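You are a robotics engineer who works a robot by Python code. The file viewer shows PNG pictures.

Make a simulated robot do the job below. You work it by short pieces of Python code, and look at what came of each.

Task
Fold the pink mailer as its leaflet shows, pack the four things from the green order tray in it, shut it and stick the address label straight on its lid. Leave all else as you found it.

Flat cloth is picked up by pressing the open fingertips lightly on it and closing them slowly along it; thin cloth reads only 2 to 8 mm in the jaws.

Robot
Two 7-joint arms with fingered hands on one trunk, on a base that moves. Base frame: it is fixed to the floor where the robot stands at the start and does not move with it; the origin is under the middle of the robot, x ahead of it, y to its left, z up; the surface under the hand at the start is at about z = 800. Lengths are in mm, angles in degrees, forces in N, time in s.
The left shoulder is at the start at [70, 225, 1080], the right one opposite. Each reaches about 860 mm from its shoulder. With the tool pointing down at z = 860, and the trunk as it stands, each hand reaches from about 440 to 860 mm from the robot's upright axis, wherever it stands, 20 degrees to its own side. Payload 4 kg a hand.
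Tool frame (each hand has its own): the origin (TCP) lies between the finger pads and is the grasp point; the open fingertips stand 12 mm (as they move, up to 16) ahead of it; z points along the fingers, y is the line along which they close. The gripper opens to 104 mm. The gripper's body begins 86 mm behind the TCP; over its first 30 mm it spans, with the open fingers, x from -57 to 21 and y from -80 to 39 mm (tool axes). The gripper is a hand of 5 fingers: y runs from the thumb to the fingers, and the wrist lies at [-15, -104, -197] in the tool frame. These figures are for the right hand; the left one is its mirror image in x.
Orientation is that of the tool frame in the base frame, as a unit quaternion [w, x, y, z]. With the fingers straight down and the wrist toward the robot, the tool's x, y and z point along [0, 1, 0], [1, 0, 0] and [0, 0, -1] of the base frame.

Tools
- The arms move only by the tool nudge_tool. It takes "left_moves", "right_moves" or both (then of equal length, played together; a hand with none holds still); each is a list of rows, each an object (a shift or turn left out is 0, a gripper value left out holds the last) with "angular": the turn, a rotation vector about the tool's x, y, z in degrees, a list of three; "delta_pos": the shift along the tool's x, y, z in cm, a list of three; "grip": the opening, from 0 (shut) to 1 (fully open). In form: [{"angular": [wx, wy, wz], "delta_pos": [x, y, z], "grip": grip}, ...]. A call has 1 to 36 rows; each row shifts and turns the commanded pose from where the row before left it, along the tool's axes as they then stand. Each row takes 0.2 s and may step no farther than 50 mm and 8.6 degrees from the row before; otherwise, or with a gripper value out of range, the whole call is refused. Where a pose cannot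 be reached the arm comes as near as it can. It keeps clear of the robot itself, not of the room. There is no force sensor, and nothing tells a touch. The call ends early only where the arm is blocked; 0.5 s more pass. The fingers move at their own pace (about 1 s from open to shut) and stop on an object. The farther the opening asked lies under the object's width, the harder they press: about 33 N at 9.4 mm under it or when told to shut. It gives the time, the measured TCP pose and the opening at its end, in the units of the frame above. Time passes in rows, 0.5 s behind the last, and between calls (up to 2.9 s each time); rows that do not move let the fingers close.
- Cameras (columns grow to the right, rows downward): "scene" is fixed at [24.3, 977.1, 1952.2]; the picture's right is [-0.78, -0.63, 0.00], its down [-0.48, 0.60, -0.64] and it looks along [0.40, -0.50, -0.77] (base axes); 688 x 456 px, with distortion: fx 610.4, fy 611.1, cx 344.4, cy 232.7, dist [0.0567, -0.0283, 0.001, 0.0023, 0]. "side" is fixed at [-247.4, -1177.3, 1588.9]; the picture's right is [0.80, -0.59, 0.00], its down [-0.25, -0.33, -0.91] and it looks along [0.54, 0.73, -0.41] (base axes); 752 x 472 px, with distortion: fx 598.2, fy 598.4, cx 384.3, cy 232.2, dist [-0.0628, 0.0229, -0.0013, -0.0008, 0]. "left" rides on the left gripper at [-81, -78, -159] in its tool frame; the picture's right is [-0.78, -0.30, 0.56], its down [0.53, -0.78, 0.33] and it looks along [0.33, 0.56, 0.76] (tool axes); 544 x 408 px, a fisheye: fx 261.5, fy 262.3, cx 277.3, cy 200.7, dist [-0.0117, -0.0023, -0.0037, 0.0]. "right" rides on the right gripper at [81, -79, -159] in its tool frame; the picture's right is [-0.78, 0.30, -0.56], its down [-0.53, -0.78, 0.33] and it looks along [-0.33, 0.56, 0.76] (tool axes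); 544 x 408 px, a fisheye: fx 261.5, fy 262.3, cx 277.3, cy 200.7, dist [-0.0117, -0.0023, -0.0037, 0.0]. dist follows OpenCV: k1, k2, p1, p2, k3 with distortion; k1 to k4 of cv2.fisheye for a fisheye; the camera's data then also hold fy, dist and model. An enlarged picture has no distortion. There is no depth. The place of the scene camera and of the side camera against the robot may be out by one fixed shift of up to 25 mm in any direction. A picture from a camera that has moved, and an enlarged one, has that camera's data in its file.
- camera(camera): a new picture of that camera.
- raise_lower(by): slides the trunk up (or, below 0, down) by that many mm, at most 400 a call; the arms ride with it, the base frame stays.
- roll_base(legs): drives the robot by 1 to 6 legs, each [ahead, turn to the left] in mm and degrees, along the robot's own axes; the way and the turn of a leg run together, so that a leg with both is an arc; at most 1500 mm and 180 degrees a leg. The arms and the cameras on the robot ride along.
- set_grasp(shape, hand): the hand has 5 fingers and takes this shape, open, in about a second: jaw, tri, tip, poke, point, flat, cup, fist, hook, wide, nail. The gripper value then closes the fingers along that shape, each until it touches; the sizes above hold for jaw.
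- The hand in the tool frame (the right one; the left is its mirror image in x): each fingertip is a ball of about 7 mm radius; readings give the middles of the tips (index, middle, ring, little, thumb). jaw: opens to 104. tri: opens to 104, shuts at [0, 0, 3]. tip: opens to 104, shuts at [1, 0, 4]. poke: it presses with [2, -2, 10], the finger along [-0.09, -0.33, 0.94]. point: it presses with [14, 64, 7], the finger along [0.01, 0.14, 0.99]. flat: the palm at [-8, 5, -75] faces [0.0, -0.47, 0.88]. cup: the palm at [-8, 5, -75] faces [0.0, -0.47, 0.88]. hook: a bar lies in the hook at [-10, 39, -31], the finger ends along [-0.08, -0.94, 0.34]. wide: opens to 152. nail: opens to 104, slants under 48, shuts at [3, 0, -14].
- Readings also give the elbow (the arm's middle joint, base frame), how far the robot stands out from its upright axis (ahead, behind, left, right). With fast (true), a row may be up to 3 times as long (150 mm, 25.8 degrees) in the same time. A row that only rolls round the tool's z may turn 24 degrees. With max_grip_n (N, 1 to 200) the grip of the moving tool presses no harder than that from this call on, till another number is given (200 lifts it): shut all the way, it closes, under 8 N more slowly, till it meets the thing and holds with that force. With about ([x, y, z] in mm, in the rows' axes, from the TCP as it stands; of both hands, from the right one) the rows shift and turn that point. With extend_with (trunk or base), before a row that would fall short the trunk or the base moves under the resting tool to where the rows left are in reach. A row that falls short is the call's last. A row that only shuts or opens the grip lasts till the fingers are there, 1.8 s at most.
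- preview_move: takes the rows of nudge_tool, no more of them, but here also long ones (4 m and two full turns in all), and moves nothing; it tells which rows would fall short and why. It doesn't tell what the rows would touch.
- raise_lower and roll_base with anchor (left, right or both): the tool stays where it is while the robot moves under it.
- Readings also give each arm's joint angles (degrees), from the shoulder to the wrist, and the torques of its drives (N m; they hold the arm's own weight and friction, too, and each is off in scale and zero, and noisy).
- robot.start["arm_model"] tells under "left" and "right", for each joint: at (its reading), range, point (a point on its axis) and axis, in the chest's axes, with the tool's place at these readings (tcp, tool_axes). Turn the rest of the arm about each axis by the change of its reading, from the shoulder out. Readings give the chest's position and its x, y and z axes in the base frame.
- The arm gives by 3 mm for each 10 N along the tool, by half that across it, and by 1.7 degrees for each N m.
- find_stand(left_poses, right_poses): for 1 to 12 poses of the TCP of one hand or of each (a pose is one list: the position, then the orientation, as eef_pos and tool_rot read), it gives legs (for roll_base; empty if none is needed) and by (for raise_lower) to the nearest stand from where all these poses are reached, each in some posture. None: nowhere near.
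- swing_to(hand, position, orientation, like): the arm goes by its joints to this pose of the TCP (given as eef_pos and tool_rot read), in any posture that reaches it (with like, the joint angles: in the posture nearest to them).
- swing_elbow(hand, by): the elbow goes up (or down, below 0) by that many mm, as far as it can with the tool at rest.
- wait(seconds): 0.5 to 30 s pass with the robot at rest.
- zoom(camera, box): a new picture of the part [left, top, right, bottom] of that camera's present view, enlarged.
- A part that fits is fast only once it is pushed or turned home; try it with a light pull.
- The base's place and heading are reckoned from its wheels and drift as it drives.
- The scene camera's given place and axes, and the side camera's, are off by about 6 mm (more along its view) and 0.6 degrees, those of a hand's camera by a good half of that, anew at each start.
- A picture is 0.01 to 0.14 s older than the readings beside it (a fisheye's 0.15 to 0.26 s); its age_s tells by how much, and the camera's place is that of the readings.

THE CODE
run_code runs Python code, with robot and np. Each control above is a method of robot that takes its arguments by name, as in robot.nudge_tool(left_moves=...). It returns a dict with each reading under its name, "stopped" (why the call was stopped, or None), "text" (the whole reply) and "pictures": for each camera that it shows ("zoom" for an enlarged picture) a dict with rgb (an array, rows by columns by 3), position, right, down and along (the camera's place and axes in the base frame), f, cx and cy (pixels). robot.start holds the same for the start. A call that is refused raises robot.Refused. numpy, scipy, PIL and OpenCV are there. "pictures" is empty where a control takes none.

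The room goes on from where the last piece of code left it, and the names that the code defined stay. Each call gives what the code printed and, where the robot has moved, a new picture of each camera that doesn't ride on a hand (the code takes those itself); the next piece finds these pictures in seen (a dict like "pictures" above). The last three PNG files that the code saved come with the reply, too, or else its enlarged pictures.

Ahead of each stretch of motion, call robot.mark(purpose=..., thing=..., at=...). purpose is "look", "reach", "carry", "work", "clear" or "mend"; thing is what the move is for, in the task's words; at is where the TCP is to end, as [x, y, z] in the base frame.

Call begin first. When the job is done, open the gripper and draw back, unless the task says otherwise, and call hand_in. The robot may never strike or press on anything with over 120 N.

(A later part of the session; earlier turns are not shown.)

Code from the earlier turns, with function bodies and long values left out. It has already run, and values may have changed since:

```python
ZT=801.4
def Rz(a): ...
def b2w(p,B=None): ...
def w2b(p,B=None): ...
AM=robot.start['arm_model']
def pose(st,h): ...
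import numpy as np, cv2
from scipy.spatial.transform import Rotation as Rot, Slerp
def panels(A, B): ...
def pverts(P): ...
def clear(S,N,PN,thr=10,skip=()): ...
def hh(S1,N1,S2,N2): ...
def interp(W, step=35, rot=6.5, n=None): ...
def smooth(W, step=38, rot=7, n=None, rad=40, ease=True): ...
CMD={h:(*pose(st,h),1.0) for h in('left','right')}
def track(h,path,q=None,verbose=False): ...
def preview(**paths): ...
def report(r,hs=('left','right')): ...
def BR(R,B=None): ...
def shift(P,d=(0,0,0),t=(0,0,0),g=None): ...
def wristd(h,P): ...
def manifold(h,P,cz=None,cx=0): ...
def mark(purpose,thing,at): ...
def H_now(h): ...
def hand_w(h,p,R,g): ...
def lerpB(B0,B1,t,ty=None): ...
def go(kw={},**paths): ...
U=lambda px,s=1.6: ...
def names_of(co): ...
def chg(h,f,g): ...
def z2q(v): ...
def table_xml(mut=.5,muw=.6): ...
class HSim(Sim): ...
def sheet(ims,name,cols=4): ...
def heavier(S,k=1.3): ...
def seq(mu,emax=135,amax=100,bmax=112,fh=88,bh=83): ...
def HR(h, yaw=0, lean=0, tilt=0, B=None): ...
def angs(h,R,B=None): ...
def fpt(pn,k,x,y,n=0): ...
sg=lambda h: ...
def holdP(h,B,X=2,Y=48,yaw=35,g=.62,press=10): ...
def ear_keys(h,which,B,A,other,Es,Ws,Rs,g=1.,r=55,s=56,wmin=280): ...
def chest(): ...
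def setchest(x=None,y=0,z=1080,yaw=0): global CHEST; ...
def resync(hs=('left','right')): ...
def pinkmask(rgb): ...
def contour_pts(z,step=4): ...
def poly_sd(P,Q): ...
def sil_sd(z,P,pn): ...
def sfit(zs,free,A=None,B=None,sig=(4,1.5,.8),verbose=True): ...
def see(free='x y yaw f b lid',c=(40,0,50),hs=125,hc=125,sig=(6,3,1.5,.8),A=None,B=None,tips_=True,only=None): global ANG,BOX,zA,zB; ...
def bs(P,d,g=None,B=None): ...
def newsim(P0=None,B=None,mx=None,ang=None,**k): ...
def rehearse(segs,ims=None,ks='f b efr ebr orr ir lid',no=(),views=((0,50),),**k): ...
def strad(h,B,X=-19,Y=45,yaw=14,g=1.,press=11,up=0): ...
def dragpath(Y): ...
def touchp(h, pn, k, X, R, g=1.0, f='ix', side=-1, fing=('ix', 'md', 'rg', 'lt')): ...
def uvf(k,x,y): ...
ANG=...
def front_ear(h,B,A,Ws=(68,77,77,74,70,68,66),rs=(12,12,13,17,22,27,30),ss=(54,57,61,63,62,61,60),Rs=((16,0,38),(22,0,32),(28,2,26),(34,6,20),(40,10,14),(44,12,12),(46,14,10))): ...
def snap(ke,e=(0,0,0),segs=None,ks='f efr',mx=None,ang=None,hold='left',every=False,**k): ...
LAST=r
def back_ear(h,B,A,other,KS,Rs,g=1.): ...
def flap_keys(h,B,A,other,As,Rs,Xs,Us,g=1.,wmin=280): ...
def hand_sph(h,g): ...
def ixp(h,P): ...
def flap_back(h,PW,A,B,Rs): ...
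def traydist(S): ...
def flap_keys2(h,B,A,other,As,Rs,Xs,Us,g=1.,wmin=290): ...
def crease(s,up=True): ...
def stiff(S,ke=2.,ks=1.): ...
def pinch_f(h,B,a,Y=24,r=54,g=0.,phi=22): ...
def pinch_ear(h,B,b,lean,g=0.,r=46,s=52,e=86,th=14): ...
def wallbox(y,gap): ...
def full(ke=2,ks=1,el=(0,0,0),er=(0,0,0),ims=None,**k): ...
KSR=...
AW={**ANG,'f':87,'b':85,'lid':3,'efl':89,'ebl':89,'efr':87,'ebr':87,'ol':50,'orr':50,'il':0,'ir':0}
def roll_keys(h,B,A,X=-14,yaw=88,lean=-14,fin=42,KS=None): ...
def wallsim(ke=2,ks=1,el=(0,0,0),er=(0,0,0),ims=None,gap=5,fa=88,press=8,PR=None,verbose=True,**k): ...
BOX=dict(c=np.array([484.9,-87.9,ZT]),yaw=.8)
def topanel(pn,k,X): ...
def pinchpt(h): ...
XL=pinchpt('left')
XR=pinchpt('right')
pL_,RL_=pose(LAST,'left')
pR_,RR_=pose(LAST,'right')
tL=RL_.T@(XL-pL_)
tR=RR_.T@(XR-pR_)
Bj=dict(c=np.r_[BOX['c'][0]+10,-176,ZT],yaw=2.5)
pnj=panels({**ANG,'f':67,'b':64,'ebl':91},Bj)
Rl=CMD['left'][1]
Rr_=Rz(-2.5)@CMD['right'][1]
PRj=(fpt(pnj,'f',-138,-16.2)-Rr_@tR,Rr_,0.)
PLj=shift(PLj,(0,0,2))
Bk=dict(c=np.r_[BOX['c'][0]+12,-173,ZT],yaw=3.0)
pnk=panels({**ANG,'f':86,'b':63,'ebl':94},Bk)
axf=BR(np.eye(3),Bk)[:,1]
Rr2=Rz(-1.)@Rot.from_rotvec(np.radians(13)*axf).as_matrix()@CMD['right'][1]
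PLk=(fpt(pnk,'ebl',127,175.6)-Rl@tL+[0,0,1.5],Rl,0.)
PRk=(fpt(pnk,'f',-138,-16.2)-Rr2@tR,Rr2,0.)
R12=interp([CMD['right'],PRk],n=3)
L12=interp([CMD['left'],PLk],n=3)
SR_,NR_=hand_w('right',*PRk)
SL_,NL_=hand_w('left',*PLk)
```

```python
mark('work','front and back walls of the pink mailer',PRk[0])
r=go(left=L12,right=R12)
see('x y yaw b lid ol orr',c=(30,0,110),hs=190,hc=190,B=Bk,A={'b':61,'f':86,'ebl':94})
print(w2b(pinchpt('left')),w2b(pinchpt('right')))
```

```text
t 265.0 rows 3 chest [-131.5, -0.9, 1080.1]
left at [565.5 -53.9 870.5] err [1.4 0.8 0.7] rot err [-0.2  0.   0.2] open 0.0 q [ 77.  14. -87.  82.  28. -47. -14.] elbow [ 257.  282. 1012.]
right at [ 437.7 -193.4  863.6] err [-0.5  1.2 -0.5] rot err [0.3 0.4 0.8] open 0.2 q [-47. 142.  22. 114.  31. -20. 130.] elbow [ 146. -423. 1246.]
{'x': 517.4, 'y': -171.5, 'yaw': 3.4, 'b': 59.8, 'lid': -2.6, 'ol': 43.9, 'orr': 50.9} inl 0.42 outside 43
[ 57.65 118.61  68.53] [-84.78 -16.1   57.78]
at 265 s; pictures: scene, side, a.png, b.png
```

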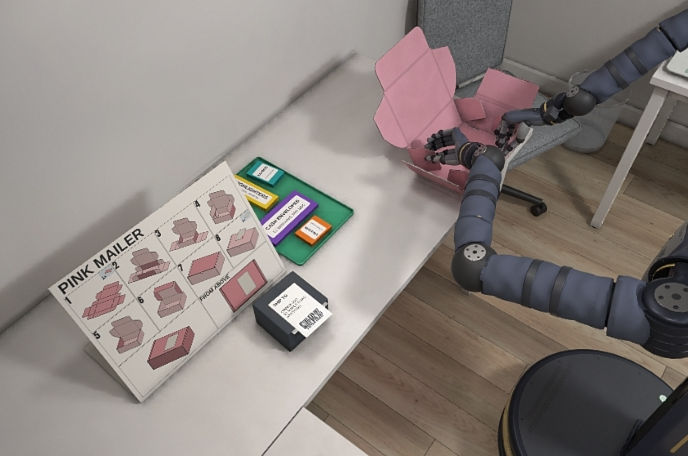

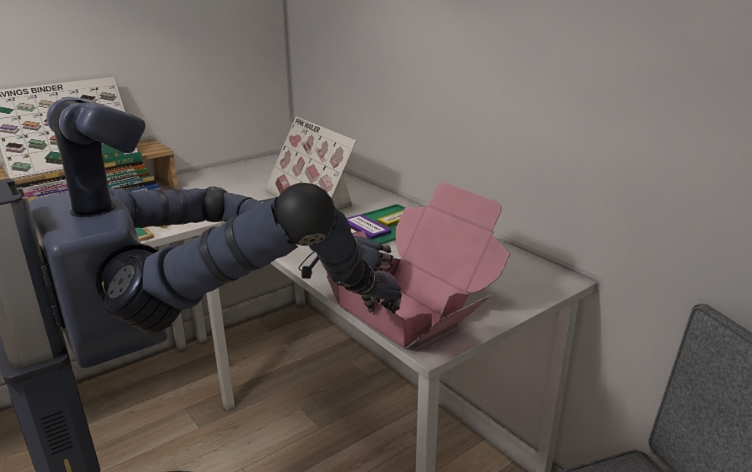

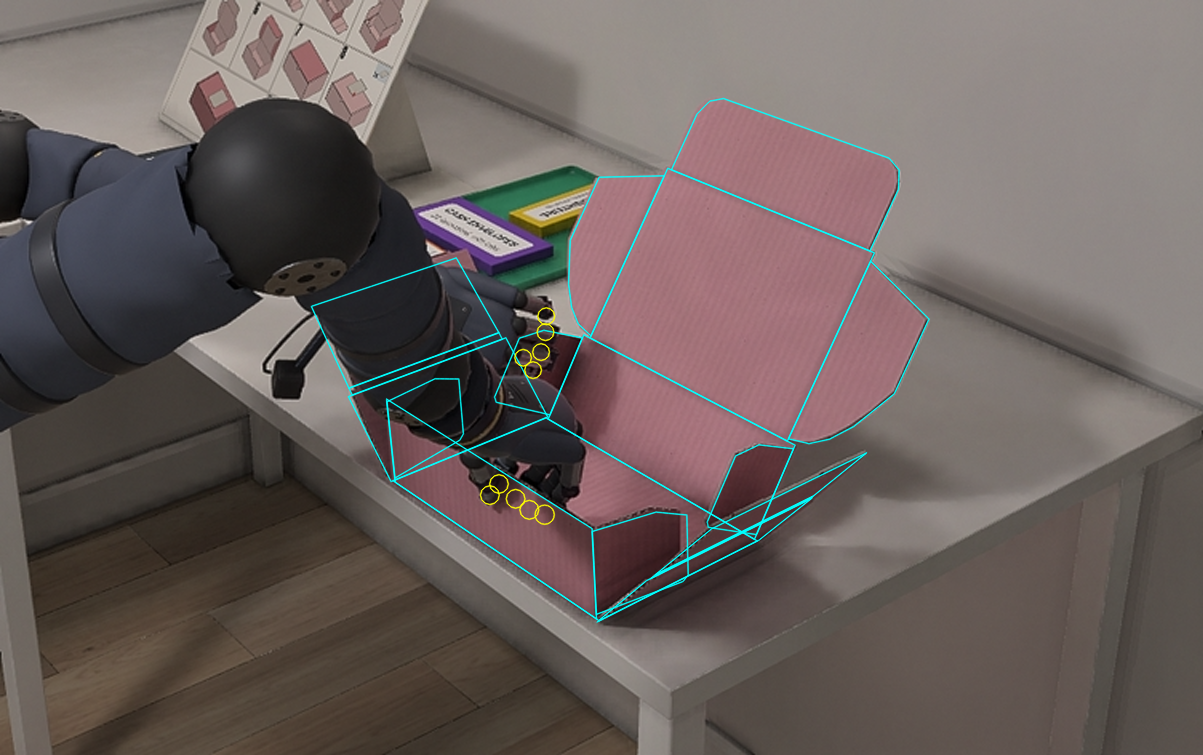

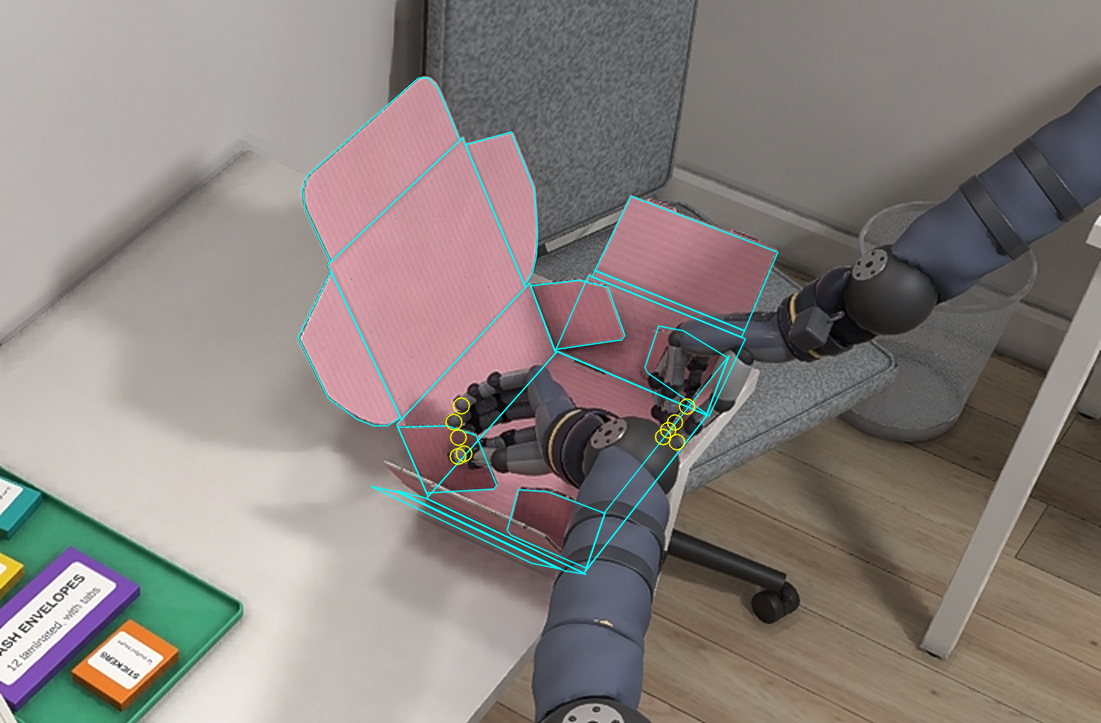

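```python
ANG['ol']=51
mark('carry','pink mailer',CMD['right'][0]+[300,-1,0])
r=robot.roll_base(legs=[[300,0]]); LAST=r; print(r['stopped']); print([l for l in r['text'].split('\n') if l.startswith(('robot','time','chest pos'))])
resync(); report(r)
Bn=dict(c=BOX['c']+[300,-1,0],yaw=BOX['yaw'])
see('x y yaw b lid orr',c=(30,0,110),hs=160,hc=170,B=Bn)
print(w2b(pinchpt('left')),w2b(pinchpt('right')))
```

```text
None
['time: 267.2', 'robot x, y, heading: [169.2, -0.9, -0.3]', 'chest position: [167.9, -0.9, 1079.6]']
left sync [0.7 0.6 1.7]
right sync [-0.4 -0.   0.1]
left at [864.7 -55.5 869. ] err [-0.7 -0.6 -1.7] rot err [0. 0. 0.] open 0.0 q [ 77.  14. -87.  82.  28. -47. -14.] elbow [ 558.  281. 1006.]
right at [ 737.9 -195.   864.8] err [ 0.4  0.  -0.1] rot err [0. 0. 0.] open 0.2 q [-48. 142.  22. 114.  31. -20. 130.] elbow [ 445. -424. 1244.]
{'x': 816.0, 'y': -172.3, 'yaw': 2.4, 'b': 61.4, 'lid': -0.8, 'orr': 50.8} inl 0.46 outside 19
[ 55.93 118.78  67.5 ] [-81.81 -18.49  59.22]
at 267 s; pictures: scene, side, a.png, b.png
```

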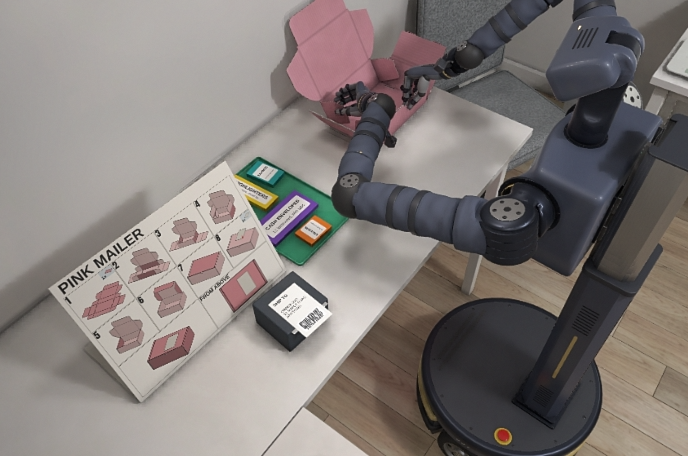

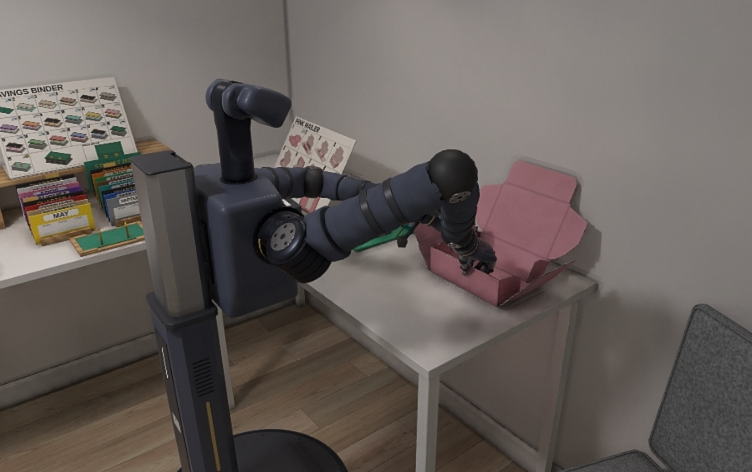

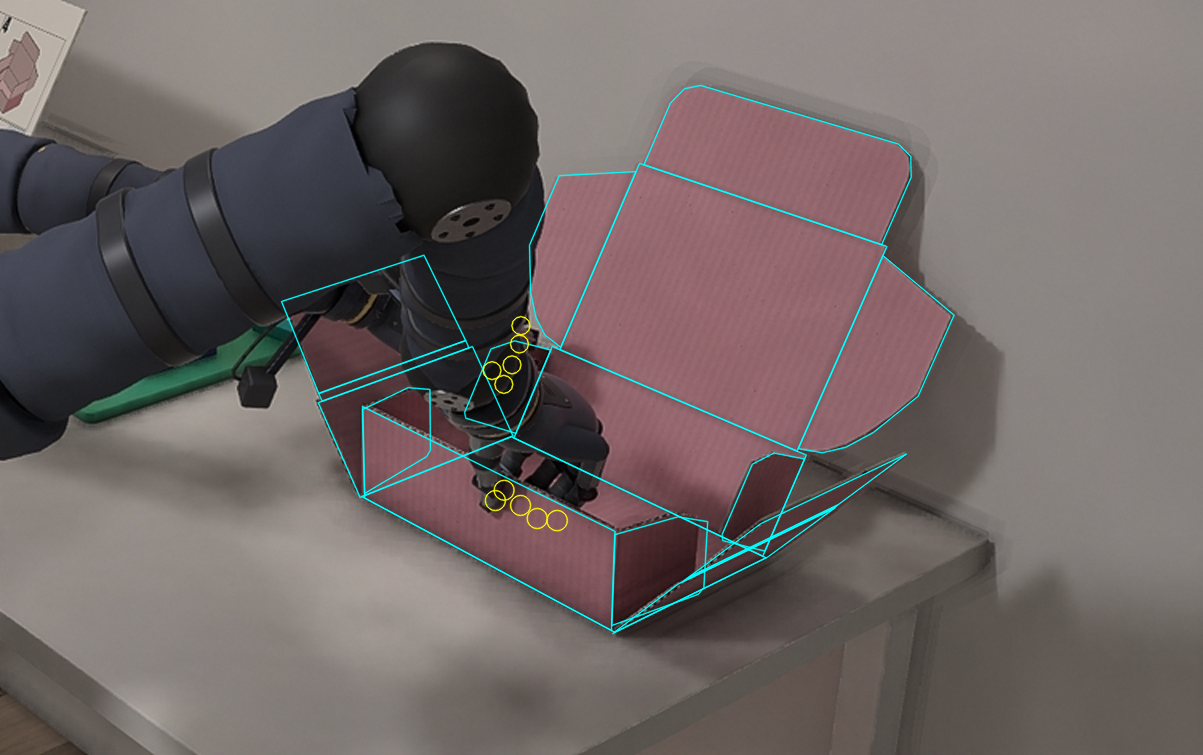

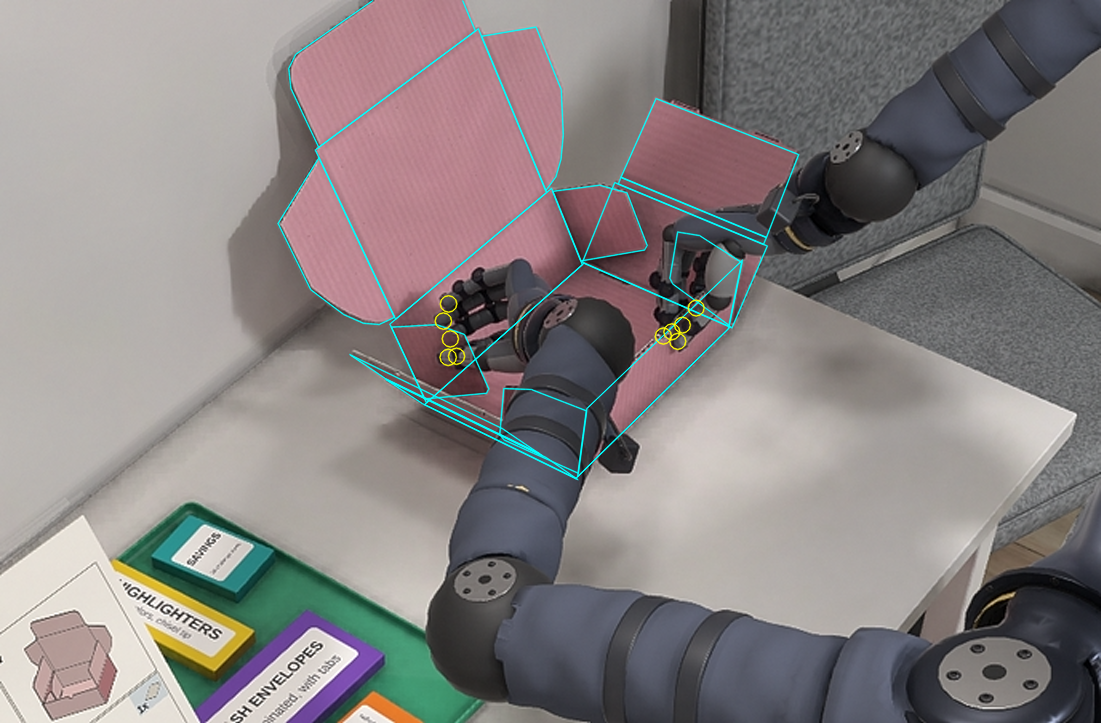

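```python
ANG.update(f=88,ebl=93,efl=86,efr=82)
pn=panels(ANG,BOX); print('tip x',max(pverts(pn['tk'])[:,0]) if True else 0)
print(angs('left',CMD['left'][1]),w2b(CMD['left'][0]))
Bh=dict(c=BOX['c']+[-30,0,0],yaw=2.1)   # where the box will be against the hand after the last push (30 mm by arm) -> hand stays 30 ahead
Bh=dict(c=BOX['c']+[20,0,0],yaw=2.1)
PRh,_=roll_keys('left',Bh,AW); Lw=bs(PRh[0],(0,24,12),B=Bh)
La=shift(CMD['left'],g=.3); Lb_=shift(La,t=(0,0,-55),g=.35)
def ori(yaw,lean,tilt,X,g,h='left',B=None): return (b2w(X,B or BOX),HR(h,yaw,lean,tilt,B),g)
print(w2b(Lb_[0]))
Lc_=ori(78,20,18,(5,165,185),.45); Ld_=ori(86,-2,36,(-5,262,172),.55)
L13=smooth([La,Lb_,Lc_,Ld_,Lw],step=38,rot=7.5,rad=40)
SRn=H_now('right')
for P,t in zip(L13,track('left',L13)):
    S,N=hand_w('left',*P); print(w2b(P[0]).round(),angs('left',P[1]),round(P[2],2),clear(S,N,pn,18),hh(S,N,SRn,['o']*len(SRn)),traydist(S),t[0].round(),round(t[1]),t[3].round())
```

```text
tip x 1052.0017625963555
[ 82 -59  -7] [ 54.33 115.21  69.32]
[  8.28 104.8   97.52]
[ 40. 112.  78.] [ 82 -59  -7] 0.32 ['ebl:thT 9'] 80(ix-o) 170 [ 77.  14. -86.  85.  27. -50. -14.] 0 [ 556.  285. 1010.]
[ 13. 108.  98.] [ 82 -56  -6] 0.35 [] 75(md-o) 185 [ 79.  15. -84.  91.  31. -55. -13.] 0 [ 556.  291. 1019.]
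[  8. 112. 108.] [ 83 -49  -4] 0.36 [] 84(md-o) 194 [ 80.  17. -81.  91.  41. -55. -16.] 0 [ 556.  299. 1028.]
[  8. 117. 116.] [ 84 -43  -2] 0.37 [] 95(md-o) 201 [ 81.  18. -79.  88.  51. -54. -20.] 0 [ 556.  305. 1034.]
[  7. 122. 123.] [ 84 -36   0] 0.38 [] 106(ix-o) 199 [ 82.  19. -76.  86.  61. -54. -24.] 0 [ 555.  309. 1039.]
[  7. 128. 131.] [ 85 -30   3] 0.39 [] 116(ix-o) 197 [ 82.  19. -74.  82.  71. -55. -28.] 0 [ 555.  311. 1042.]
[  7. 133. 138.] [ 85 -23   5] 0.4 [] 127(ix-o) 195 [ 82.  19. -71.  78.  79. -57. -33.] 0 [ 555.  311. 1043.]
[  6. 138. 145.] [ 84 -17   7] 0.4 [] 136(ix-o) 194 [ 82.  18. -68.  73.  87. -60. -36.] 0 [ 556.  308. 1043.]
[  6. 143. 153.] [ 84 -10   9] 0.41 [] 144(ixT-o) 193 [ 82.  17. -65.  68.  93. -64. -39.] 0 [ 557.  303. 1043.]
[  6. 148. 160.] [83 -3 12] 0.42 [] 151(ixT-o) 192 [ 82.  16. -62.  62.  99. -68. -41.] 0 [ 559.  296. 1044.]
[  6. 153. 167.] [82  3 14] 0.43 [] 158(ixT-o) 192 [ 82.  14. -59.  55. 103. -73. -43.] 0 [ 561.  288. 1045.]
[  5. 158. 175.] [80 10 16] 0.44 [] 166(ixT-o) 192 [ 82.  12. -57.  48. 107. -77. -44.] 0 [ 563.  277. 1048.]
[  4. 170. 182.] [79 16 19] 0.45 [] 180(ixT-o) 186 [ 82.  12. -53.  43. 110. -81. -45.] 0 [ 563.  275. 1045.]
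[  2. 199. 180.] [80 13 25] 0.48 [] 205(ixT-o) 163 [ 76.  18. -49.  53. 111. -78. -48.] 0 [ 551.  313. 1018.]
[ -1. 224. 177.] [82  7 29] 0.51 [] 226(ixT-o) 144 [ 71.  24. -44.  61. 112. -76. -52.] 0 [535. 342. 994.]
[ -3. 248. 171.] [84  1 34] 0.53 [] 242(ixT-o) 124 [ 65.  27. -39.  67. 112. -73. -57.] 0 [517. 364. 970.]
[ -5. 263. 155.] [86 -4 39] 0.55 [] 256(ixT-o) 100 [ 58.  29. -34.  71. 113. -70. -63.] 0 [496. 375. 939.]
[ -5. 269. 128.] [87 -9 45] 0.55 ['il:ixT 18'] 259(ixT-o) 70 [ 50.  29. -28.  73. 114. -67. -70.] 0 [475. 374. 904.]
[ -5. 273. 108.] [ 88 -12  48] 0.55 ['il:ixT 10'] 259(ixT-o) 48 [ 44.  27. -23.  73. 114. -66. -76.] 0 [460. 367. 880.]
[ -5. 274.  99.] [ 88 -14  50] 0.55 ['il:ixT 13'] 260(ixT-o) 39 [ 42.  26. -20.  73. 113. -66. -79.] 0 [453. 359. 868.]
at 267 s; pictures: none, as the robot has not moved
```

```python
B2=dict(c=np.array([966,-168,ZT]),yaw=2.1); PR,pns=roll_keys('left',B2,AW)
for cz in (1080,1140):
    setchest(285,0,cz)
    for i in (0,2,5,9):
        M_=manifold('left',PR[i]); rg=np.array(AM['left']['range'])
        ok_=[(int(el[2]),int(el[1]),int(np.delete(np.minimum(q-rg[:,0],rg[:,1]-q),3).min()),q.round().astype(int).tolist()) for q,el in M_]
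        ok_=[a for a in ok_ if a[2]>5 and a[3][5]<0 and a[3][2]<0 and a[1]>230]
        print(cz,i,int(wristd('left',PR[i])),sorted(ok_)[::max(1,len(ok_)//4)])
setchest()
```

```text
1080 0 551 [(847, 280, 32, [41, 10, -2, 69, 92, -79, -78]), (862, 329, 42, [43, 19, -17, 69, 108, -68, -80]), (893, 373, 38, [48, 29, -35, 69, 126, -58, -86]), (1053, 417, 8, [86, 39, -111, 69, -155, -49, -128])]
1080 2 539 [(868, 234, 25, [47, 2, -11, 73, 79, -72, -66]), (890, 292, 36, [51, 14, -29, 73, 95, -59, -65]), (929, 337, 45, [59, 23, -48, 73, 113, -47, -69]), (1011, 373, 11, [76, 30, -81, 73, 153, -34, -89]), (1156, 324, 8, [107, 20, -139, 73, -123, -42, -139])]
1080 5 554 [(918, 235, 26, [58, 4, -33, 68, 69, -70, -54]), (948, 271, 33, [64, 11, -49, 68, 82, -60, -51]), (1005, 304, 40, [75, 17, -72, 68, 102, -47, -52]), (1080, 310, 31, [91, 18, -99, 68, 133, -33, -63])]
1080 9 567 [(948, 233, 26, [64, 4, -45, 63, 63, -75, -50]), (978, 257, 31, [70, 9, -59, 63, 75, -68, -47]), (1047, 278, 35, [84, 13, -86, 63, 98, -52, -46]), (1113, 268, 33, [97, 11, -112, 63, 125, -40, -53]), (1161, 239, 7, [106, 5, -132, 63, 156, -32, -68])]
1140 0 570 [(897, 276, 32, [39, 9, -2, 62, 94, -78, -88]), (909, 317, 40, [40, 17, -16, 62, 108, -70, -90]), (933, 356, 38, [44, 25, -34, 62, 126, -61, -95]), (987, 396, 7, [56, 34, -63, 62, 157, -52, -108]), (1120, 377, 12, [89, 30, -134, 62, -131, -59, -144])]
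1140 2 551 [(910, 234, 25, [43, 2, -12, 68, 81, -69, -75]), (927, 283, 34, [46, 12, -28, 68, 96, -59, -74]), (957, 323, 42, [52, 20, -45, 68, 113, -49, -78]), (1022, 359, 18, [66, 27, -73, 68, 146, -36, -92]), (1163, 328, 14, [97, 21, -132, 68, -130, -41, -141])]
1140 5 561 [(953, 232, 26, [53, 3, -33, 65, 68, -66, -60]), (980, 266, 32, [58, 10, -49, 65, 81, -57, -57]), (1025, 295, 38, [68, 16, -68, 65, 98, -45, -57]), (1097, 304, 34, [83, 17, -96, 65, 130, -31, -67]), (1200, 251, 7, [103, 7, -139, 65, -149, -27, -117])]
1140 9 574 [(985, 233, 27, [60, 4, -48, 60, 63, -69, -54]), (1009, 252, 30, [65, 8, -59, 60, 73, -63, -51]), (1074, 272, 34, [78, 12, -87, 60, 96, -48, -49]), (1136, 261, 32, [91, 10, -112, 60, 124, -36, -56]), (1181, 234, 8, [99, 4, -132, 60, 155, -29, -72])]
at 267 s; pictures: none, as the robot has not moved
```

```python
L13=[La,La]+smooth([La,Lb_,Lc_,Ld_],step=38,rot=8,rad=40)
rp=preview(left=L13)
mark('reach','left side wall of the pink mailer',L13[-1][0])
r=go(left=L13)
see('x y yaw b lid orr ol',c=(30,0,110),hs=160,hc=170)
pn=panels(ANG,BOX); print('tip',pverts(pn['tk'])[np.argsort(-pverts(pn['tk'])[:,2])[:4]].round(1), w2b(pinchpt('right')))
```

```text
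every row is in reach
t 272.8 rows 18 chest [169.6, -0.3, 1080.6]
left at [799.7  89.7 972.6] err [-0.2  0.5 -0.8] rot err [ 0.2  0.2 -0. ] open 56.0 q [ 66.  32. -44.  69. 119. -69. -61.] elbow [506. 390. 977.]
right at [ 737.1 -194.6  863.6] err [-0.4  0.4 -1.3] rot err [ 0.2 -0.   0.2] open 0.2 q [-48. 141.  22. 114.  30. -20. 130.] elbow [ 444. -427. 1243.]
{'x': 820.6, 'y': -183.4, 'yaw': -4.6, 'b': 63.4, 'lid': -0.3, 'orr': 50.7, 'ol': 48.7} inl 0.48 outside 21
tip [[1047.8 -111.3 1079.6]
 [1033.4 -290.7 1079.6]
 [1029.7 -303.4 1074.3]
 [1046.1  -98.1 1074.3]] [-84.52 -17.55  58.43]
at 273 s; pictures: scene, side, a.png, b.png
```

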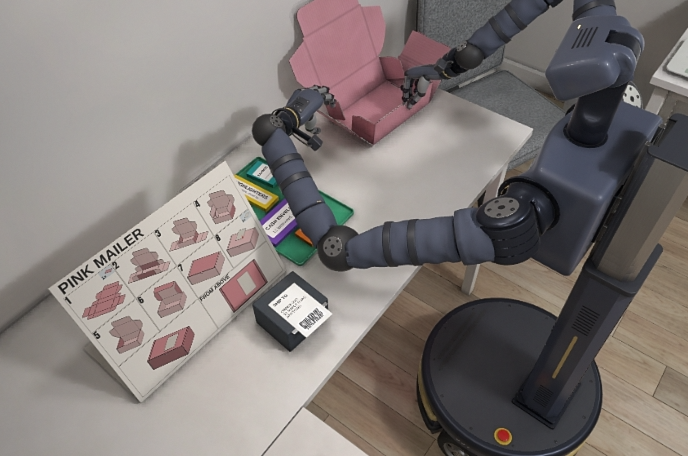

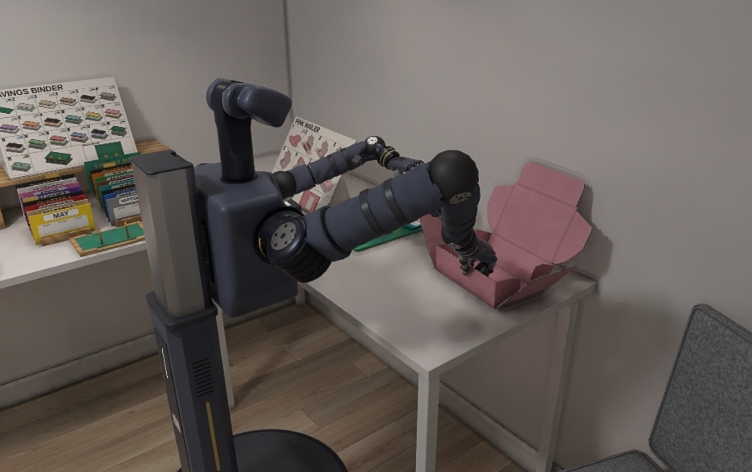

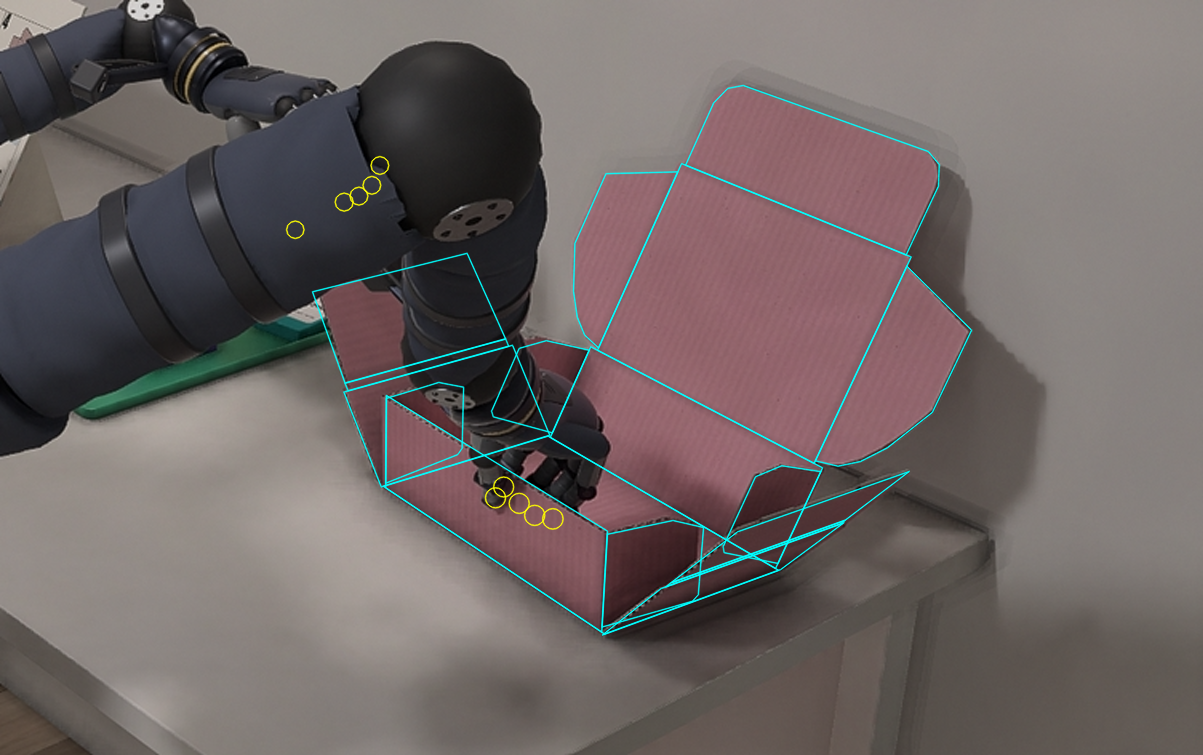

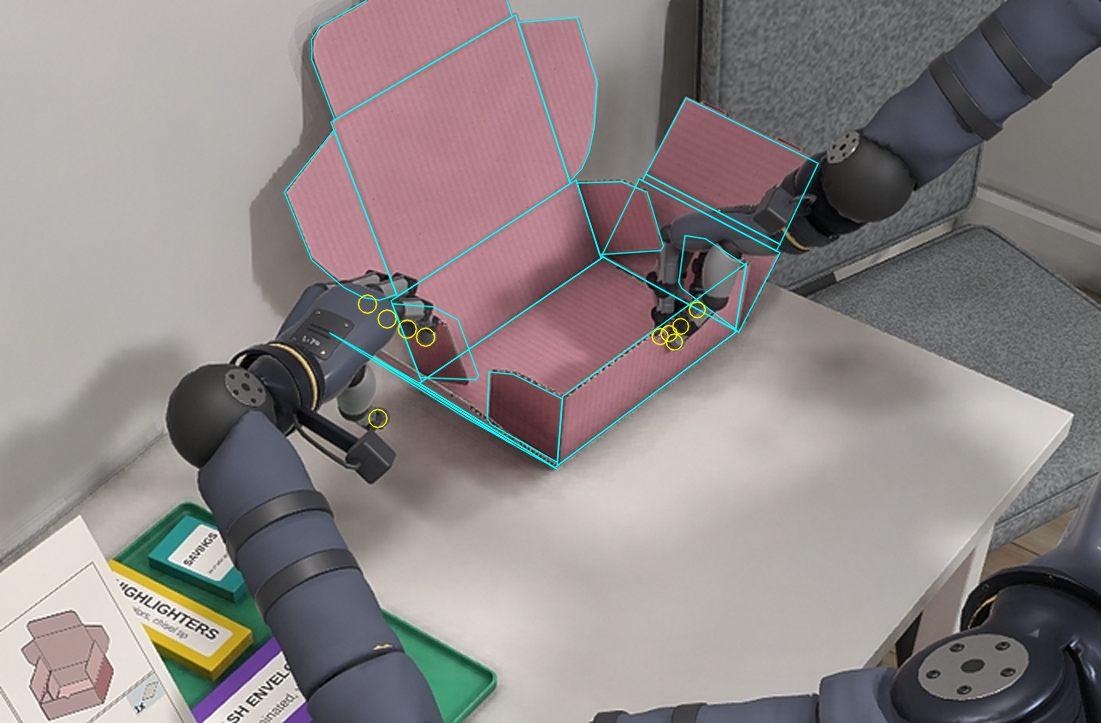

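```python
WGAP=1.5
LE=np.linspace([667,403,801],[791,411,1068],30)
def armclear(h,t,dx=0):
    c_,Rc_=chest(); sh=c_+Rc_@[69.8,225*sg(h),0]; el=t[3]; wr=t[4]
    A_=np.r_[np.c_[np.linspace(sh,el,12),np.full(12,56)],np.c_[np.linspace(el,wr,12),np.linspace(52,42,12)]]; A_[:,0]+=dx
    leaf_=np.r_[tuple(LE+[0,d,0] for d in (0,40,80,140))]
    dl=(np.linalg.norm(A_[:,None,:3]-leaf_[None],axis=2)-A_[:,3:4]).min()
    wall_=((1058.5-(A_[:,1]+371)*0.0367)-A_[:,0]-A_[:,3]).min()
    dd=np.maximum(np.maximum(np.array([490,450,0])-A_[:,:3],A_[:,:3]-[645,575,ZT+74]),0); disp=(np.linalg.norm(dd,axis=1)-A_[:,3]).min()
    over=A_[A_[:,0]>370]; tab=(over[:,2]-over[:,3]-ZT).min() if len(over) else 999
    return dict(leaf=int(dl),wall=int(wall_),tray=traydist(A_),disp=int(disp),tab=int(tab))
def wallclear(S): return int(((1058.5-(S[:,1]+371)*0.0367)-S[:,0]-S[:,3]).min())
t=track('left',[CMD['left']])[0]; print(t[3],t[4],armclear('left',t,112)); S=H_now('left').copy(); S[:,0]+=112; print(wallclear(S))
t=track('right',[CMD['right']])[0]; print(t[3],t[4],armclear('right',t,112))
```

```text
[507.58 384.32 970.09] [ 785.35  289.54 1071.87] {'leaf': 21, 'wall': 94, 'tray': 78, 'disp': 59, 'tab': 112}
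77
[ 441.04 -440.75 1229.35] [ 612.55 -270.41 1034.35] {'leaf': 639, 'wall': 288, 'tray': 439, 'disp': 663, 'tab': 190}
at 273 s; pictures: none, as the robot has not moved
```

```python
B2=wallbox(-172,5); print(B2)
PR,pns=roll_keys('left',B2,AW); Lw=bs(PR[0],(0,24,12),B=B2)
for cx in (265,281):
  setchest(cx,0,1080)
  for nm,P in (('Lw',Lw),('k0',PR[0]),('k1',PR[1])):
    M_=manifold('left',P); rg=np.array(AM['left']['range']); wr_=P[0]+P[1]@[15,-104.4,-197.2]
    ok_=[(int(el[2]),int(el[1]),int(el[0]),armclear('left',(0,0,0,el,wr_))) for q,el in M_ if q[2]<0 and el[1]>230 and el[2]<1030]
    ok_.sort(key=lambda a:a[0])
    print(cx,nm,int(wristd('left',P)),wr_.round())
    for a in ok_[::max(1,len(ok_)//5)]: print('    ',a)
setchest()
```

```text
{'c': array([ 963.68, -172.56,  801.4 ]), 'yaw': 2.1}
265 Lw 567 [879. 315. 946.]
     (866, 285, 579, {'leaf': 59, 'wall': 112, 'tray': -7, 'disp': 108, 'tab': 8})
     (874, 317, 576, {'leaf': 42, 'wall': 112, 'tray': 0, 'disp': 76, 'tab': 16})
     (887, 345, 574, {'leaf': 27, 'wall': 112, 'tray': 11, 'disp': 49, 'tab': 30})
     (912, 376, 575, {'leaf': 11, 'wall': 112, 'tray': 32, 'disp': 26, 'tab': 54})
     (955, 405, 581, {'leaf': 0, 'wall': 112, 'tray': 68, 'disp': 35, 'tab': 98})
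     (1000, 418, 590, {'leaf': -3, 'wall': 112, 'tray': 68, 'disp': 72, 'tab': 102})
265 k0 567 [879. 291. 934.]
     (861, 272, 577, {'leaf': 77, 'wall': 112, 'tray': -12, 'disp': 121, 'tab': 3})
     (868, 304, 575, {'leaf': 59, 'wall': 112, 'tray': -5, 'disp': 89, 'tab': 11})
     (887, 341, 576, {'leaf': 38, 'wall': 112, 'tray': 9, 'disp': 52, 'tab': 29})
     (919, 376, 581, {'leaf': 20, 'wall': 112, 'tray': 36, 'disp': 30, 'tab': 62})
     (970, 401, 591, {'leaf': 10, 'wall': 112, 'tray': 56, 'disp': 50, 'tab': 90})
     (1022, 406, 605, {'leaf': 10, 'wall': 112, 'tray': 56, 'disp': 96, 'tab': 90})
265 k1 557 [882. 235. 973.]
     (868, 233, 589, {'leaf': 124, 'wall': 112, 'tray': -6, 'disp': 160, 'tab': 11})
     (876, 279, 589, {'leaf': 95, 'wall': 112, 'tray': 0, 'disp': 114, 'tab': 19})
     (890, 310, 591, {'leaf': 74, 'wall': 112, 'tray': 9, 'disp': 84, 'tab': 32})
     (914, 342, 596, {'leaf': 56, 'wall': 112, 'tray': 29, 'disp': 58, 'tab': 57})
     (967, 377, 605, {'leaf': 40, 'wall': 112, 'tray': 77, 'disp': 61, 'tab': 110})
     (1020, 388, 615, {'leaf': 39, 'wall': 112, 'tray': 96, 'disp': 101, 'tab': 130})
281 Lw 552 [879. 315. 946.]
     (853, 289, 582, {'leaf': 57, 'wall': 112, 'tray': -19, 'disp': 104, 'tab': -3})
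     (863, 326, 579, {'leaf': 37, 'wall': 112, 'tray': -9, 'disp': 67, 'tab': 6})
     (884, 363, 577, {'leaf': 16, 'wall': 112, 'tray': 7, 'disp': 30, 'tab': 26})
     (921, 401, 581, {'leaf': -1, 'wall': 112, 'tray': 39, 'disp': 11, 'tab': 64})
     (976, 427, 590, {'leaf': -10, 'wall': 112, 'tray': 68, 'disp': 47, 'tab': 102})
281 k0 552 [879. 291. 934.]
     (848, 278, 580, {'leaf': 74, 'wall': 112, 'tray': -22, 'disp': 115, 'tab': -8})
     (858, 314, 578, {'leaf': 52, 'wall': 112, 'tray': -14, 'disp': 79, 'tab': 0})
     (878, 352, 579, {'leaf': 30, 'wall': 112, 'tray': 0, 'disp': 41, 'tab': 21})
     (915, 389, 585, {'leaf': 11, 'wall': 112, 'tray': 31, 'disp': 16, 'tab': 57})
     (968, 415, 597, {'leaf': 2, 'wall': 112, 'tray': 56, 'disp': 43, 'tab': 90})
     (1022, 420, 611, {'leaf': 2, 'wall': 112, 'tray': 56, 'disp': 91, 'tab': 90})
281 k1 541 [882. 235. 973.]
     (856, 238, 593, {'leaf': 121, 'wall': 112, 'tray': -18, 'disp': 155, 'tab': -1})
     (862, 276, 594, {'leaf': 94, 'wall': 112, 'tray': -13, 'disp': 117, 'tab': 5})
     (881, 320, 597, {'leaf': 65, 'wall': 112, 'tray': -1, 'disp': 73, 'tab': 24})
     (902, 348, 601, {'leaf': 48, 'wall': 112, 'tray': 16, 'disp': 49, 'tab': 45})
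     (958, 387, 611, {'leaf': 30, 'wall': 112, 'tray': 67, 'disp': 47, 'tab': 100})
     (1012, 401, 622, {'leaf': 29, 'wall': 112, 'tray': 96, 'disp': 89, 'tab': 130})
at 273 s; pictures: none, as the robot has not moved
```

```python
KSR2=[(50,0,66,32,.55),(72,8,61,38,.55),(90,18,57,40,.55)]+KSR[3:]
B2=wallbox(-205,5); print(B2)
PR,pns=roll_keys('left',B2,AW,KS=KSR2); Lw=bs(PR[0],(0,20,8),B=B2)
for P,pn_ in zip(PR[:4],pns):
    S,N=hand_w('left',*P); print(w2b(P[0],B2).round(),clear(S,N,pn_,10),wallclear(S),traydist(S))
for cx in (281,):
  setchest(cx,0,1080)
  for nm,P in (('Lw',Lw),('k0',PR[0]),('k1',PR[1])):
    M_=manifold('left',P); rg=np.array(AM['left']['range']); wr_=P[0]+P[1]@[15,-104.4,-197.2]
    ok_=[(int(el[2]),int(el[1]),int(el[0]),armclear('left',(0,0,0,el,wr_))) for q,el in M_ if q[2]<0 and el[1]>230 and el[2]<1030]
    ok_.sort(key=lambda a:a[0])
    print(cx,nm,int(wristd('left',P)),wr_.round())
    for a in ok_[::max(1,len(ok_)//5)]: print('    ',a)
  print([int(wristd('left',P)) for P in PR])
setchest()
# right hand target relative to the present stand (before a roll of 112)
XR=pinchpt('right'); pR_,RR_=pose(LAST,'right'); tR=RR_.T@(XR-pR_); print(tR,[topanel(panels({**ANG,'f':a},BOX),'f',XR).round(1) for a in (84,86,88)])
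Rr3=Rz(2.1-BOX['yaw'])@CMD['right'][1]
PRw=(fpt(panels({**ANG,'f':88},B2),'f',-138,-17.5)-Rr3@tR,Rr3,0.)
Pq=shift(PRw,(-112,0.5,0)); print(Pq[0]-CMD['right'][0])
pth=interp([CMD['right'],Pq,shift(Pq,(4,0,-8))],n=3)
for t in track('right',pth): print(t[0].round(),round(t[1],1),t[3].round())
rp=preview(right=pth)
```

```text
{'c': array([ 964.89, -205.53,  801.4 ]), 'yaw': 2.1}
[-27. 266.  88.] ['il:md -0'] 69 67
[-27. 201. 120.] ['il:ixT 0'] 69 125
[-27. 146. 122.] ['il:ixT 0'] 69 133
[-27. 125. 116.] ['il:ixT 0'] 69 155
281 Lw 536 [ 881.  269. 1008.]
     (868, 257, 603, {'leaf': 96, 'wall': 112, 'tray': -14, 'disp': 136, 'tab': 11})
     (876, 299, 600, {'leaf': 71, 'wall': 112, 'tray': -6, 'disp': 94, 'tab': 19})
     (897, 342, 599, {'leaf': 46, 'wall': 112, 'tray': 11, 'disp': 54, 'tab': 39})
     (921, 372, 600, {'leaf': 30, 'wall': 112, 'tray': 34, 'disp': 34, 'tab': 64})
     (972, 406, 604, {'leaf': 18, 'wall': 112, 'tray': 83, 'disp': 50, 'tab': 114})
281 k0 537 [ 882.  249. 1000.]
     (865, 252, 601, {'leaf': 107, 'wall': 112, 'tray': -15, 'disp': 141, 'tab': 8})
     (873, 288, 600, {'leaf': 83, 'wall': 112, 'tray': -10, 'disp': 105, 'tab': 15})
     (894, 333, 601, {'leaf': 54, 'wall': 112, 'tray': 8, 'disp': 61, 'tab': 37})
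     (919, 363, 604, {'leaf': 39, 'wall': 112, 'tray': 30, 'disp': 41, 'tab': 61})
     (970, 397, 610, {'leaf': 26, 'wall': 112, 'tray': 79, 'disp': 52, 'tab': 112})
281 k1 538 [ 883.  193. 1011.]
     (872, 230, 607, {'leaf': 136, 'wall': 112, 'tray': -14, 'disp': 163, 'tab': 14})
     (881, 268, 611, {'leaf': 103, 'wall': 112, 'tray': -7, 'disp': 125, 'tab': 23})
     (897, 302, 615, {'leaf': 78, 'wall': 112, 'tray': 7, 'disp': 93, 'tab': 40})
     (919, 330, 619, {'leaf': 63, 'wall': 112, 'tray': 28, 'disp': 71, 'tab': 62})
     (956, 359, 626, {'leaf': 50, 'wall': 112, 'tray': 65, 'disp': 65, 'tab': 99})
     (1008, 379, 634, {'leaf': 48, 'wall': 112, 'tray': 117, 'disp': 94, 'tab': 151})
[537, 538, 545, 550, 558, 566, 574, 580, 583, 582]
[-0.95 -2.55  3.45] [array([-138. ,  -17.5,    2.4]), array([-138. ,  -17.5,    0.5]), array([-138. ,  -17.5,   -1.5])]
[ 35.32 -30.77  -1.23]
[-49. 139.  24. 111.  37. -17. 119.] 0.0 [ 443. -436. 1234.]
[-50. 139.  23. 107.  43. -11. 111.] 0.0 [ 445. -436. 1231.]
[-50. 141.  20. 103.  48.  -5. 106.] 0.0 [ 450. -428. 1235.]
[-51. 141.  21. 102.  50.  -6. 102.] 0.0 [ 451. -430. 1230.]
[-52. 140.  22. 102.  53.  -6.  99.] 0.0 [ 452. -433. 1226.]
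[-53. 139.  23. 102.  55.  -7.  96.] 0.0 [ 452. -435. 1221.]
every row is in reach
at 273 s; pictures: scene, side
```

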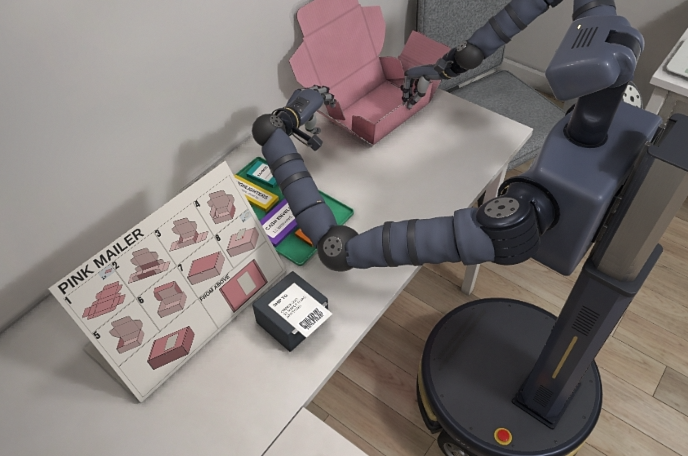

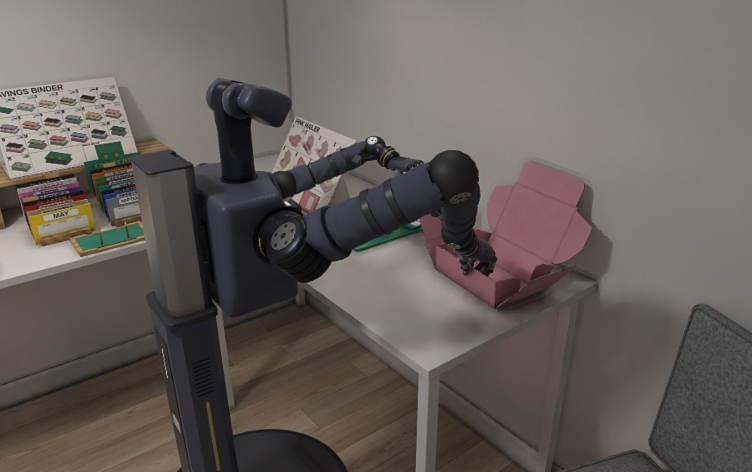

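```python
Pq=shift(PRw,(-104-15,0.5,0.5)); Lq=shift(Lw,(-104,0.5,0))
L14=smooth([CMD['left'],bs(Lq,(0,12,35),B=B2),Lq],step=30,rot=6); R14=interp([CMD['right'],Pq],n=len(L14))
Bq=dict(c=B2['c']+[-119,0,0],yaw=2.1); pq=panels({**ANG,'b':68},Bq)
for i,(P,t) in enumerate(zip(L14,track('left',L14))):
    S,N=hand_w('left',*P); pi_=panels(ANG,lerpB(BOX,Bq,(i+1)/len(L14))); print(P[0].round(),clear(S,N,pi_,20),t[3].round(),armclear('left',t,104))
rp=preview(left=L14,right=R14)
```

```text
[805.  90. 965.] [] [506. 386. 967.] {'leaf': 25, 'wall': 104, 'tray': 77, 'disp': 56, 'tab': 109}
[815.  91. 945.] [] [502. 384. 956.] {'leaf': 26, 'wall': 108, 'tray': 66, 'disp': 48, 'tab': 99}
[823.  88. 922.] ['il:ixT 14'] [497. 380. 943.] {'leaf': 28, 'wall': 111, 'tray': 54, 'disp': 41, 'tab': 85}
[824.  82. 905.] ['il:ixT 11'] [495. 374. 933.] {'leaf': 31, 'wall': 112, 'tray': 45, 'disp': 39, 'tab': 75}
[824.  80. 898.] ['il:ixT 16'] [494. 371. 928.] {'leaf': 32, 'wall': 112, 'tray': 40, 'disp': 39, 'tab': 70}
every row is in reach
at 273 s; pictures: scene, side
```

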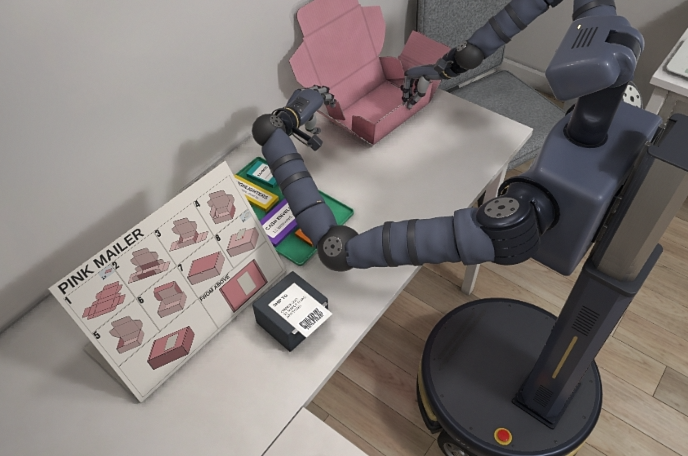

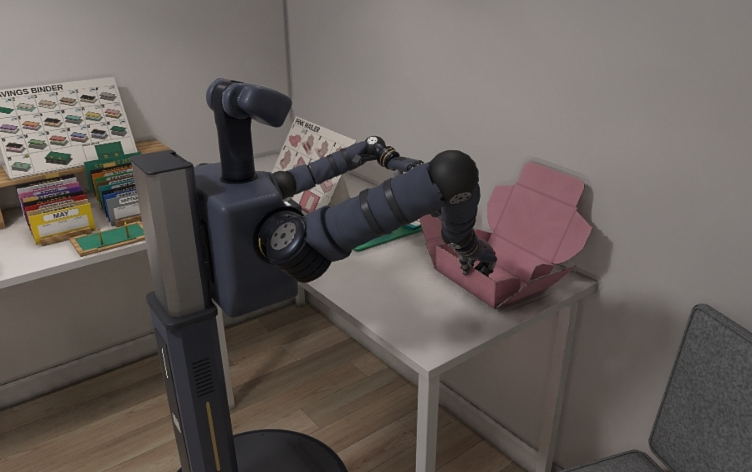

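```python
Lq=shift(Lw,(-104,8.5,0))
L14=smooth([CMD['left'],bs(Lq,(0,8,35),B=B2),Lq],step=26,rot=5); R14=interp([CMD['right'],Pq],n=max(3,len(L14)-1))
mark('carry','pink mailer',Pq[0])
r=go(left=L14,right=R14)
see('x y yaw b lid orr ol',c=(30,0,110),hs=160,hc=170,B=Bq,A={'b':68})
pn=panels(ANG,BOX); print('tip',pverts(pn['tk'])[np.argsort(-pverts(pn['tk'])[:,2])[:2]].round(1), w2b(pinchpt('right')))
t=track('left',[CMD['left']])[0]; print(t[3],armclear('left',t,104))
```

```text
t 275.1 rows 6 chest [169.7, -0.4, 1080.6]
left at [822.5  87.9 897.4] err [-1.2 -0.1 -0.2] rot err [-0.   0.2 -0.4] open 56.0 q [ 59.  32. -46.  70. 113. -60. -72.] elbow [494. 387. 945.]
right at [ 766.4 -224.9  864.2] err [0.6 0.9 0.1] rot err [ 0.  -0.2 -0.1] open 0.2 q [-49. 142.  18. 104.  29.  -5. 125.] elbow [ 447. -428. 1244.]
{'x': 847.0, 'y': -204.5, 'yaw': 1.5, 'b': 66.3, 'lid': 0.7, 'orr': 50.6, 'ol': 50.6} inl 0.56 outside 25
tip [[1047.6 -109.1 1087.9]
 [1052.3 -289.1 1087.9]] [-83.37 -18.01  59.02]
[493.25 384.85 940.88] {'leaf': 24, 'wall': 111, 'tray': 53, 'disp': 36, 'tab': 83}
at 275 s; pictures: scene, side, a.png, b.png
```

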